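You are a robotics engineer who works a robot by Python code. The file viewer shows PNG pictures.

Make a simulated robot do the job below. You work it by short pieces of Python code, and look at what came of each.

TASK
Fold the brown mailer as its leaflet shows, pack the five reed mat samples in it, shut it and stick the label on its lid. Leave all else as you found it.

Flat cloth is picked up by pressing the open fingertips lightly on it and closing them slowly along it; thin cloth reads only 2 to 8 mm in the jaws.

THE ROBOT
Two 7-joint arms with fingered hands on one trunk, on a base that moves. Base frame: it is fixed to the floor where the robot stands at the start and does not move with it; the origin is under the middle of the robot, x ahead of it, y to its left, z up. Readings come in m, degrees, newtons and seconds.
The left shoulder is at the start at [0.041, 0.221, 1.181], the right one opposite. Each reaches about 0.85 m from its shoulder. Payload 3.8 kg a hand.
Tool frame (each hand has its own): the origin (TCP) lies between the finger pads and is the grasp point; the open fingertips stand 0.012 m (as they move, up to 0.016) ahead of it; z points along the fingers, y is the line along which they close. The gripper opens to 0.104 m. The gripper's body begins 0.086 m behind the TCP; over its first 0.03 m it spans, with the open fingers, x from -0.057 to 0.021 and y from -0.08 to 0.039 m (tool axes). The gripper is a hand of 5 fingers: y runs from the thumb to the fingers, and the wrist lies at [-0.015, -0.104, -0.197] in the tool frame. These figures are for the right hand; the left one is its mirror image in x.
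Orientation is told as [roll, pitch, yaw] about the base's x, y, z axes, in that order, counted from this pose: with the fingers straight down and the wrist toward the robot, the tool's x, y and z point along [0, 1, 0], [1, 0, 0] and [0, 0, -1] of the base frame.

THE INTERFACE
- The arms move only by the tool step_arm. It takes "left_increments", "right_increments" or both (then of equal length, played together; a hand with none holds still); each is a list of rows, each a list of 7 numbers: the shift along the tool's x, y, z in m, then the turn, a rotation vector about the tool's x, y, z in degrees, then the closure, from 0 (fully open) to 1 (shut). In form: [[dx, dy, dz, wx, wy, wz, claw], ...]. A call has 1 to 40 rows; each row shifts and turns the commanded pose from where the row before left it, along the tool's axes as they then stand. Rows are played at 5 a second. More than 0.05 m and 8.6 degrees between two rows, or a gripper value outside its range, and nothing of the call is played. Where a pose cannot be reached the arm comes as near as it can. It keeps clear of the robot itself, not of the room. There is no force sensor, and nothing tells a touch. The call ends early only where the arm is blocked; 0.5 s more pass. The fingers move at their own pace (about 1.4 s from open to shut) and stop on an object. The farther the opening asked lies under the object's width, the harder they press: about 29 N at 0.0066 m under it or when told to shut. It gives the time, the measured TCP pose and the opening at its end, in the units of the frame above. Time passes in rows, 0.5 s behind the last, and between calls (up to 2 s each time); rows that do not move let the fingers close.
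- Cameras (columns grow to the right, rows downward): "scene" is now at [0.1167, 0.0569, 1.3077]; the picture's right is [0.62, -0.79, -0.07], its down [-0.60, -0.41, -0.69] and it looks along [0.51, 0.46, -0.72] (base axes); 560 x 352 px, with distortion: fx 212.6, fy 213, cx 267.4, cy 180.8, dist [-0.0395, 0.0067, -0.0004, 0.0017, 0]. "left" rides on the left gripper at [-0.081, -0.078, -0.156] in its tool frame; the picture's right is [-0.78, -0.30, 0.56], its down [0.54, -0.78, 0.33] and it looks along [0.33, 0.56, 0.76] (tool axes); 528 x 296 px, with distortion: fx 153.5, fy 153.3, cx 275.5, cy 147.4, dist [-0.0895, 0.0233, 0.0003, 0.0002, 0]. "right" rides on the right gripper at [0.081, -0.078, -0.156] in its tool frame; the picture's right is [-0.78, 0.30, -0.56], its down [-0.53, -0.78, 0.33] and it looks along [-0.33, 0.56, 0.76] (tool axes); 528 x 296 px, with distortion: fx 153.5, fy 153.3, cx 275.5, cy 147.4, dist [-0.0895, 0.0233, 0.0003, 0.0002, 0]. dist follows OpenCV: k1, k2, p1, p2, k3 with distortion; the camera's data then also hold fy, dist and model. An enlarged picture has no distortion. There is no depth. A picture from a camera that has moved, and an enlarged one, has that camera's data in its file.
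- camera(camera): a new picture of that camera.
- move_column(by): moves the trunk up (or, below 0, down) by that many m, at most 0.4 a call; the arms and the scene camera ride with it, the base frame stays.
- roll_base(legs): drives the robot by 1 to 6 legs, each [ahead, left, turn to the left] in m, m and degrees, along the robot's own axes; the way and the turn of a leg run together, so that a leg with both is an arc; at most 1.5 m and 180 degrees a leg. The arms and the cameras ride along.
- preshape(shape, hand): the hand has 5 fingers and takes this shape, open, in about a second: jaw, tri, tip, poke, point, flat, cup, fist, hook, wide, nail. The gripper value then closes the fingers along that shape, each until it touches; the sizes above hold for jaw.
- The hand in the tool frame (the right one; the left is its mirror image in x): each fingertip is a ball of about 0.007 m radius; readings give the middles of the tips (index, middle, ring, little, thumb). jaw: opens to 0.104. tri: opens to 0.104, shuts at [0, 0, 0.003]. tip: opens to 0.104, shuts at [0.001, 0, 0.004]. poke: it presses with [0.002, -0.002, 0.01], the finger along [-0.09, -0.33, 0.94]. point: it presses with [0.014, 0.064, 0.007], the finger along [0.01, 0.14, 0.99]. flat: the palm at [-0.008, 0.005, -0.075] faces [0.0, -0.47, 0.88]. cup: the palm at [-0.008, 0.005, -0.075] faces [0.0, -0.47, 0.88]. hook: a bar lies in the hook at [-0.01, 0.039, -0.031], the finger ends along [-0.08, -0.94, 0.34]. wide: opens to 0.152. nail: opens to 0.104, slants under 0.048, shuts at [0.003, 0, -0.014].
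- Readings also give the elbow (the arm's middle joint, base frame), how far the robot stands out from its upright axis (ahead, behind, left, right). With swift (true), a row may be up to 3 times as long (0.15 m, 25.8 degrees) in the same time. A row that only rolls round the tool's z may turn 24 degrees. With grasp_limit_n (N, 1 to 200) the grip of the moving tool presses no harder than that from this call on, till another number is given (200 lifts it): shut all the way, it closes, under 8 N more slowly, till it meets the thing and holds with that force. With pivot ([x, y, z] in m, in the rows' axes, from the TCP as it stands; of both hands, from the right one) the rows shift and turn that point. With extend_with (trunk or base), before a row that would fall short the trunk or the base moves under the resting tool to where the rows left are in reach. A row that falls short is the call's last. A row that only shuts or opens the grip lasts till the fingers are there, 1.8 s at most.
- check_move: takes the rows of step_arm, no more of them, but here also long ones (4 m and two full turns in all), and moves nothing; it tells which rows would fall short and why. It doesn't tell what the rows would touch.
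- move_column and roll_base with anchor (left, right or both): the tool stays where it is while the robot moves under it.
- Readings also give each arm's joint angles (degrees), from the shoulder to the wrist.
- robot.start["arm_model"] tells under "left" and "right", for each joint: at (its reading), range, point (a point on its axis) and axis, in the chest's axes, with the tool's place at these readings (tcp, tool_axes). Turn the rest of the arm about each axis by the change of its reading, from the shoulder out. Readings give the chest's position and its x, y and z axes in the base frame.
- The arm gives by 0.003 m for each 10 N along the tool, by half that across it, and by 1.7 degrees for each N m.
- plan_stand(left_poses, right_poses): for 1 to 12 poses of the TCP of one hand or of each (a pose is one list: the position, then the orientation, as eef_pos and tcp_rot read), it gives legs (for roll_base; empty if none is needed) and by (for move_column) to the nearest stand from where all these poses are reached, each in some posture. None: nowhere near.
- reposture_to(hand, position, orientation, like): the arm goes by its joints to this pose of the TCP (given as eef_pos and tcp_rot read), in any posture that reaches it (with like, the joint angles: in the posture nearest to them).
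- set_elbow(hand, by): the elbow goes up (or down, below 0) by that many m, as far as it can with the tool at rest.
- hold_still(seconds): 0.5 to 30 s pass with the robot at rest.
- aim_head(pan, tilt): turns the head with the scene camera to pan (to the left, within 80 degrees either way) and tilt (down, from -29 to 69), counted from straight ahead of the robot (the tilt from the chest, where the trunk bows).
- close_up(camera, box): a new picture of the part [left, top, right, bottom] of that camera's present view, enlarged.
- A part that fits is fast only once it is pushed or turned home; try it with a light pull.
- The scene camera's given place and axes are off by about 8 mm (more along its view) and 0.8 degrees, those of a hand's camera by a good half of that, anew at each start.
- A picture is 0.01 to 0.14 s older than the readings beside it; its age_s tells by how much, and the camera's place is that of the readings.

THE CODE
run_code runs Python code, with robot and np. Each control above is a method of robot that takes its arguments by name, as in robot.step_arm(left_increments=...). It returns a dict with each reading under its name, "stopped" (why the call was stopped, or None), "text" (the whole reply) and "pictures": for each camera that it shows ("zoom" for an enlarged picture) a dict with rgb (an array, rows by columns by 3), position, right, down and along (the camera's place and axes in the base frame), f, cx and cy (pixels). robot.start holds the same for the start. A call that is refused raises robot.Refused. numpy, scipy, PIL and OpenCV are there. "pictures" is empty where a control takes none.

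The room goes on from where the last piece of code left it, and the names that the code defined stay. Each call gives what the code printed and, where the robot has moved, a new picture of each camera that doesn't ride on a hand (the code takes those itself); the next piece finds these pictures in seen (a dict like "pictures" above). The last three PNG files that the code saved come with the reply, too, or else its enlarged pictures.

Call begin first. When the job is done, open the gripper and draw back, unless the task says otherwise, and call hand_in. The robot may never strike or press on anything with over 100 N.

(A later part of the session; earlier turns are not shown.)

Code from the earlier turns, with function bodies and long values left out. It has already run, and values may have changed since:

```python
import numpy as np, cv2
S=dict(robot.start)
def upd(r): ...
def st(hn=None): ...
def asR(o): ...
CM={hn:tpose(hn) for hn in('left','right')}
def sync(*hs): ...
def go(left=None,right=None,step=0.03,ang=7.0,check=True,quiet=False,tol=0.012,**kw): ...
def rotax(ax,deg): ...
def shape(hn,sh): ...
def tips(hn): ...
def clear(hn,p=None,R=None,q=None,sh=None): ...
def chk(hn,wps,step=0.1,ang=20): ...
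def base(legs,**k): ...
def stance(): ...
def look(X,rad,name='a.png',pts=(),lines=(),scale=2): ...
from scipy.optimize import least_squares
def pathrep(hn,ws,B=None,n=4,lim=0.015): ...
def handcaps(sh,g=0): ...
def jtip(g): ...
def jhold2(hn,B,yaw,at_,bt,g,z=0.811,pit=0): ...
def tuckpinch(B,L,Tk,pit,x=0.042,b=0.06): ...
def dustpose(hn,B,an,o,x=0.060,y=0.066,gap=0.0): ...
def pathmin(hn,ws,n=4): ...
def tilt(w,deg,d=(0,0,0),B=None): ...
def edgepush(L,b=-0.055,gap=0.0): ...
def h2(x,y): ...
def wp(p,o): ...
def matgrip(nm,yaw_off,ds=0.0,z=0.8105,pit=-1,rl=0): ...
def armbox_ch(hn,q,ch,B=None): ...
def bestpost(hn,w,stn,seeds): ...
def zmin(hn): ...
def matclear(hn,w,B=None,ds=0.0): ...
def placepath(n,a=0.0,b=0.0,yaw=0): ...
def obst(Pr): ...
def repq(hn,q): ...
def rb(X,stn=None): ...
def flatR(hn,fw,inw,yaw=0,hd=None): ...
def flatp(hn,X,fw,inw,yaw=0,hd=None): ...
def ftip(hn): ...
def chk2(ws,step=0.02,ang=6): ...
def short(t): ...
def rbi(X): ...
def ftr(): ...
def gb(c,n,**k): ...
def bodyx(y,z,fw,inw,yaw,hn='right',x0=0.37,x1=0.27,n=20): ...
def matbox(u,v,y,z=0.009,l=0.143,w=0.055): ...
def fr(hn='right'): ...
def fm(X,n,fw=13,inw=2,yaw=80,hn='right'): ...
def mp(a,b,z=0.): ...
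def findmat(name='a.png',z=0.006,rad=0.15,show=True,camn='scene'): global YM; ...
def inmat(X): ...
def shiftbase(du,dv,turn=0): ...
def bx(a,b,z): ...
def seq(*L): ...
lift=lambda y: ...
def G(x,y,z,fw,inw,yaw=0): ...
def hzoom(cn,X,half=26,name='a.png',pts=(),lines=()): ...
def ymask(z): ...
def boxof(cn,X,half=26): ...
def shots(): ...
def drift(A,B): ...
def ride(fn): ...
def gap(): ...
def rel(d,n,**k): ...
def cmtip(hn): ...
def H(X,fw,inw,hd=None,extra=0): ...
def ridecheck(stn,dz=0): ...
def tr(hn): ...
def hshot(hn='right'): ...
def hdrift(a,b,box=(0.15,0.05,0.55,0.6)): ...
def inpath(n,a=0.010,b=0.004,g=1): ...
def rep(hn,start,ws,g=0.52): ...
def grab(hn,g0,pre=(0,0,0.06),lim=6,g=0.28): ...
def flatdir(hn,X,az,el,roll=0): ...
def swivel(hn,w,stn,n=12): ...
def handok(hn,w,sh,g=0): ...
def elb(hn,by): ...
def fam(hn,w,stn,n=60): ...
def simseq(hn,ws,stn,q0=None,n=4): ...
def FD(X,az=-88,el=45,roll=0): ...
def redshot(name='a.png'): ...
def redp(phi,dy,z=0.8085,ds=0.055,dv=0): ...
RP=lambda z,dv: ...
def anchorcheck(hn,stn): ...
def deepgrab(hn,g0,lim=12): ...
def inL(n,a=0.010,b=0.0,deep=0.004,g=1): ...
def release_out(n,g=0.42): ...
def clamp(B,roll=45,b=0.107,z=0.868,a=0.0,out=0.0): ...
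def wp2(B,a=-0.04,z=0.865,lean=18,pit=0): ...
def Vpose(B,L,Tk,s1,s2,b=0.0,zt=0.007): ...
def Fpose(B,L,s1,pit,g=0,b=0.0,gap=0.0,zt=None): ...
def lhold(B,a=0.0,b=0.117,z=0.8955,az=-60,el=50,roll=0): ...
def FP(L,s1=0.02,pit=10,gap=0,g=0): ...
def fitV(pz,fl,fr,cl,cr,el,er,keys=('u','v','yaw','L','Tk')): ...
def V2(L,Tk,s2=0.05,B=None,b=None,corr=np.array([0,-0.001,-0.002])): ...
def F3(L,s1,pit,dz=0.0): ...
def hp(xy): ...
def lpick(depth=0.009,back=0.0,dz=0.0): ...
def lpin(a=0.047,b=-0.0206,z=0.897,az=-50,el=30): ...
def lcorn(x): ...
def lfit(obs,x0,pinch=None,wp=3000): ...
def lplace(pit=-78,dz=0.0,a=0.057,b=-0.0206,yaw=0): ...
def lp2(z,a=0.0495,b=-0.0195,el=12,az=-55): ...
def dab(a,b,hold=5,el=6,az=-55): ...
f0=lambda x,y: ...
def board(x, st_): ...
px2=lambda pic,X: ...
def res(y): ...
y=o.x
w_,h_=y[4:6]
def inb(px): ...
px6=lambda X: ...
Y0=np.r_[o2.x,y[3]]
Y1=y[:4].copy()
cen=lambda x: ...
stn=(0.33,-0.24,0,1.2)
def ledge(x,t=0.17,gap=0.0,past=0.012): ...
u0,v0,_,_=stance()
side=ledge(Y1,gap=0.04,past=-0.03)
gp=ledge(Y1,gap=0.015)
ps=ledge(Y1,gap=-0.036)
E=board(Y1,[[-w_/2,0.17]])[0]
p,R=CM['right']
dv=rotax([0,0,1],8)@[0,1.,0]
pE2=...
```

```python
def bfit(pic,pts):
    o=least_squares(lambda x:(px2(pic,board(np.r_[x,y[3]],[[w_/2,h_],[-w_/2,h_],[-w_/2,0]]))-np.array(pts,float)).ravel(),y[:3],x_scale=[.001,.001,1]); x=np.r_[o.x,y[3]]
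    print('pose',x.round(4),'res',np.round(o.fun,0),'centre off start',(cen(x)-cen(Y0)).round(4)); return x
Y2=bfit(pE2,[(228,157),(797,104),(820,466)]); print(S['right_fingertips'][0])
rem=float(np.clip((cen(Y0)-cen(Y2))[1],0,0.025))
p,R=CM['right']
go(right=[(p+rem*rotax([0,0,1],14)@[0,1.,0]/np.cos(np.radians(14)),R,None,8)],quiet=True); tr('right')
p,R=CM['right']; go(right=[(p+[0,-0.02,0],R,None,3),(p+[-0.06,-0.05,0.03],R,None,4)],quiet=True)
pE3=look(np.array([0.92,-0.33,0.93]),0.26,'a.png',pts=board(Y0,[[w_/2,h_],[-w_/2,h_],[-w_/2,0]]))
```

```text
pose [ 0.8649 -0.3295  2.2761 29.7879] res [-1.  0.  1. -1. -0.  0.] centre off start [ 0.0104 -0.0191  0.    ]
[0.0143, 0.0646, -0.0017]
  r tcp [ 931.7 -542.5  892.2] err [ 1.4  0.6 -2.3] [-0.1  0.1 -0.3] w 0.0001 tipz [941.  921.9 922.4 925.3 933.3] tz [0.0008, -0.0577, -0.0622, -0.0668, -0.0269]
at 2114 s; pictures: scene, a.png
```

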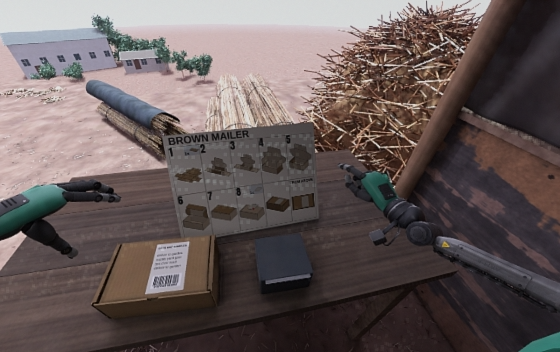

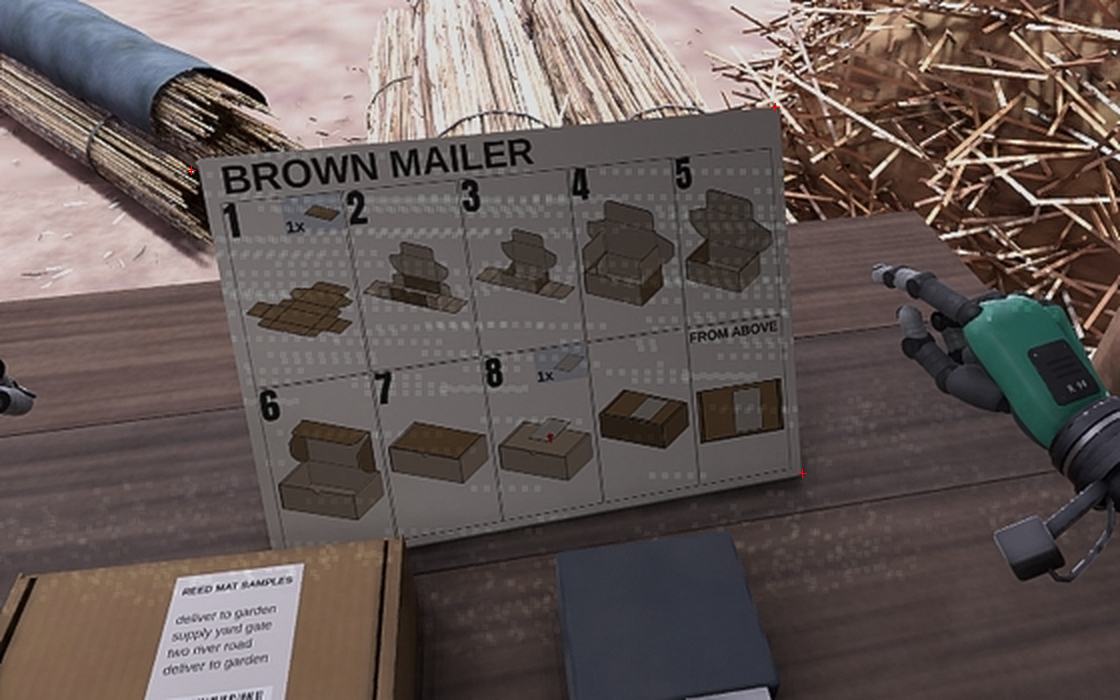

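```python
Y3=bfit(pE3,[(198,159),(777,107),(802,474)])
wr=[(np.array([0.78,-0.58,1.0]),asR([0,-55,0]))]; pathrep('right',wr); print(chk('right',wr)); go(right=wr)
shape('right','jaw')
u0,v0,_,_=stance(); ridecheck((u0-0.26,v0+0.04,0))
r=base([[-0.26,0.04,0]]); sync(); st(); print({h:{k:float(v) for k,v in clear(h)[2].items() if v<0.1} for h in('left','right')})
upd(robot.aim_head(pan=0,tilt=35)); upd(robot.hold_still(seconds=10))
look(bx(0,0,0.86),0.13,'a.png'); look(np.array([0.8,-0.2,0.88]),0.4,'b.png')
```

```text
pose [ 0.8616 -0.3096  1.8184 29.7879] res [ 0.  1.  2. -0. -2. -0.] centre off start [0.0071 0.0002 0.    ]
right {} q [-54, 59, 29, 135, -60, -29, 117] emax 0.0001
every row is in reach
right T [ 0.7803 -0.5802  0.9999] [  0.1 -54.9  -0. ] w 0.0001 q [-52, 58, 28, 135, -59, -28, 115] el [ 0.26 -0.71  1.1 ] t 2115.7
   err mm [ 0.3 -0.2 -0.1] deg [0.1 0.1 0.1]
0.33 {'l': {}, 'r': {}}
0.66 {'l': {}, 'r': {}}
1.0 {'l': {}, 'r': {}}
base None [ 0.074 -0.194  0.   ] 0.0
left T [0.5164 0.0499 1.0109] [  0.3 -25.  -40.2] w 0.1014 q [-18, 66, 22, 128, 88, -42, -20] el [0.09 0.29 1.09] t 2119.2
right T [ 0.5201 -0.5391  0.9984] [  0.3 -54.8   0. ] w 0.099 q [-52, 58, 28, 135, -59, -28, 115] el [-0.   -0.67  1.1 ] t 2119.2
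{'left': {}, 'right': {}}
at 2130 s; pictures: scene, a.png, b.png
```

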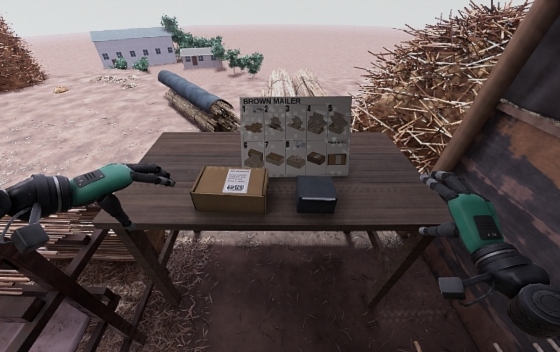

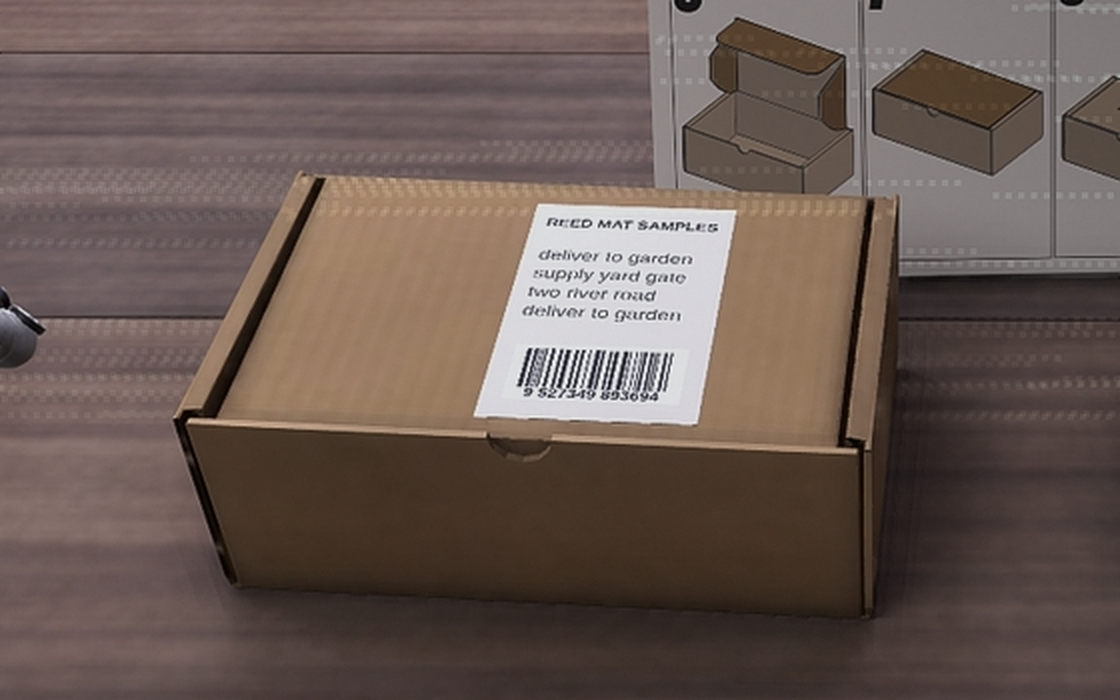

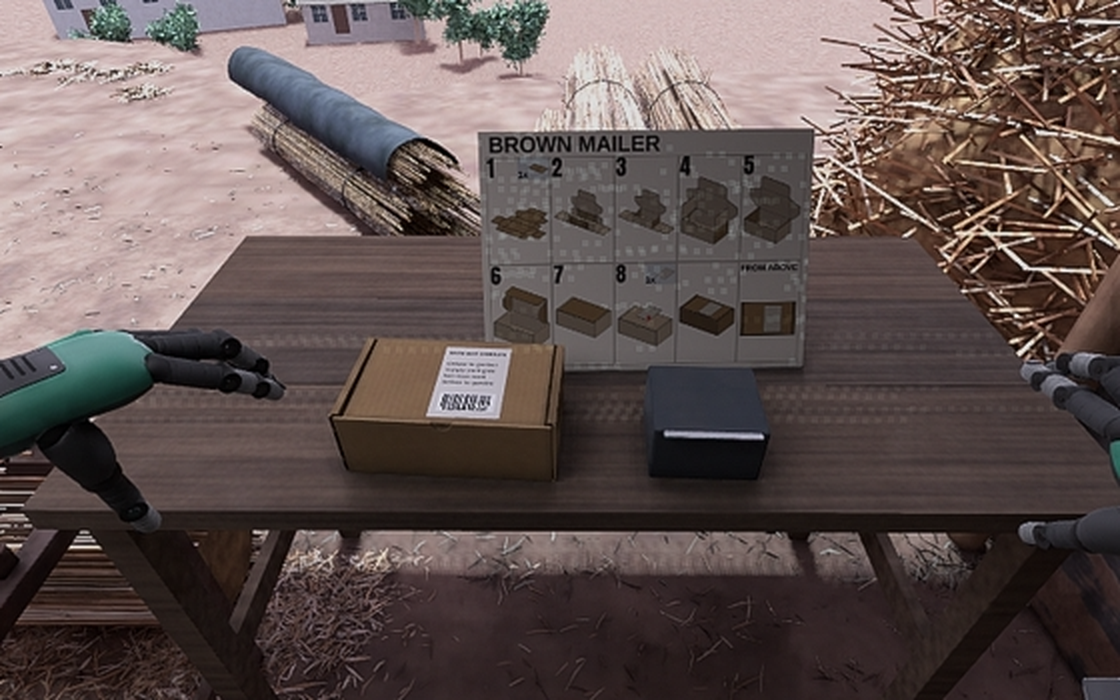

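Request:
hand_in()

```text
Handed in.
```

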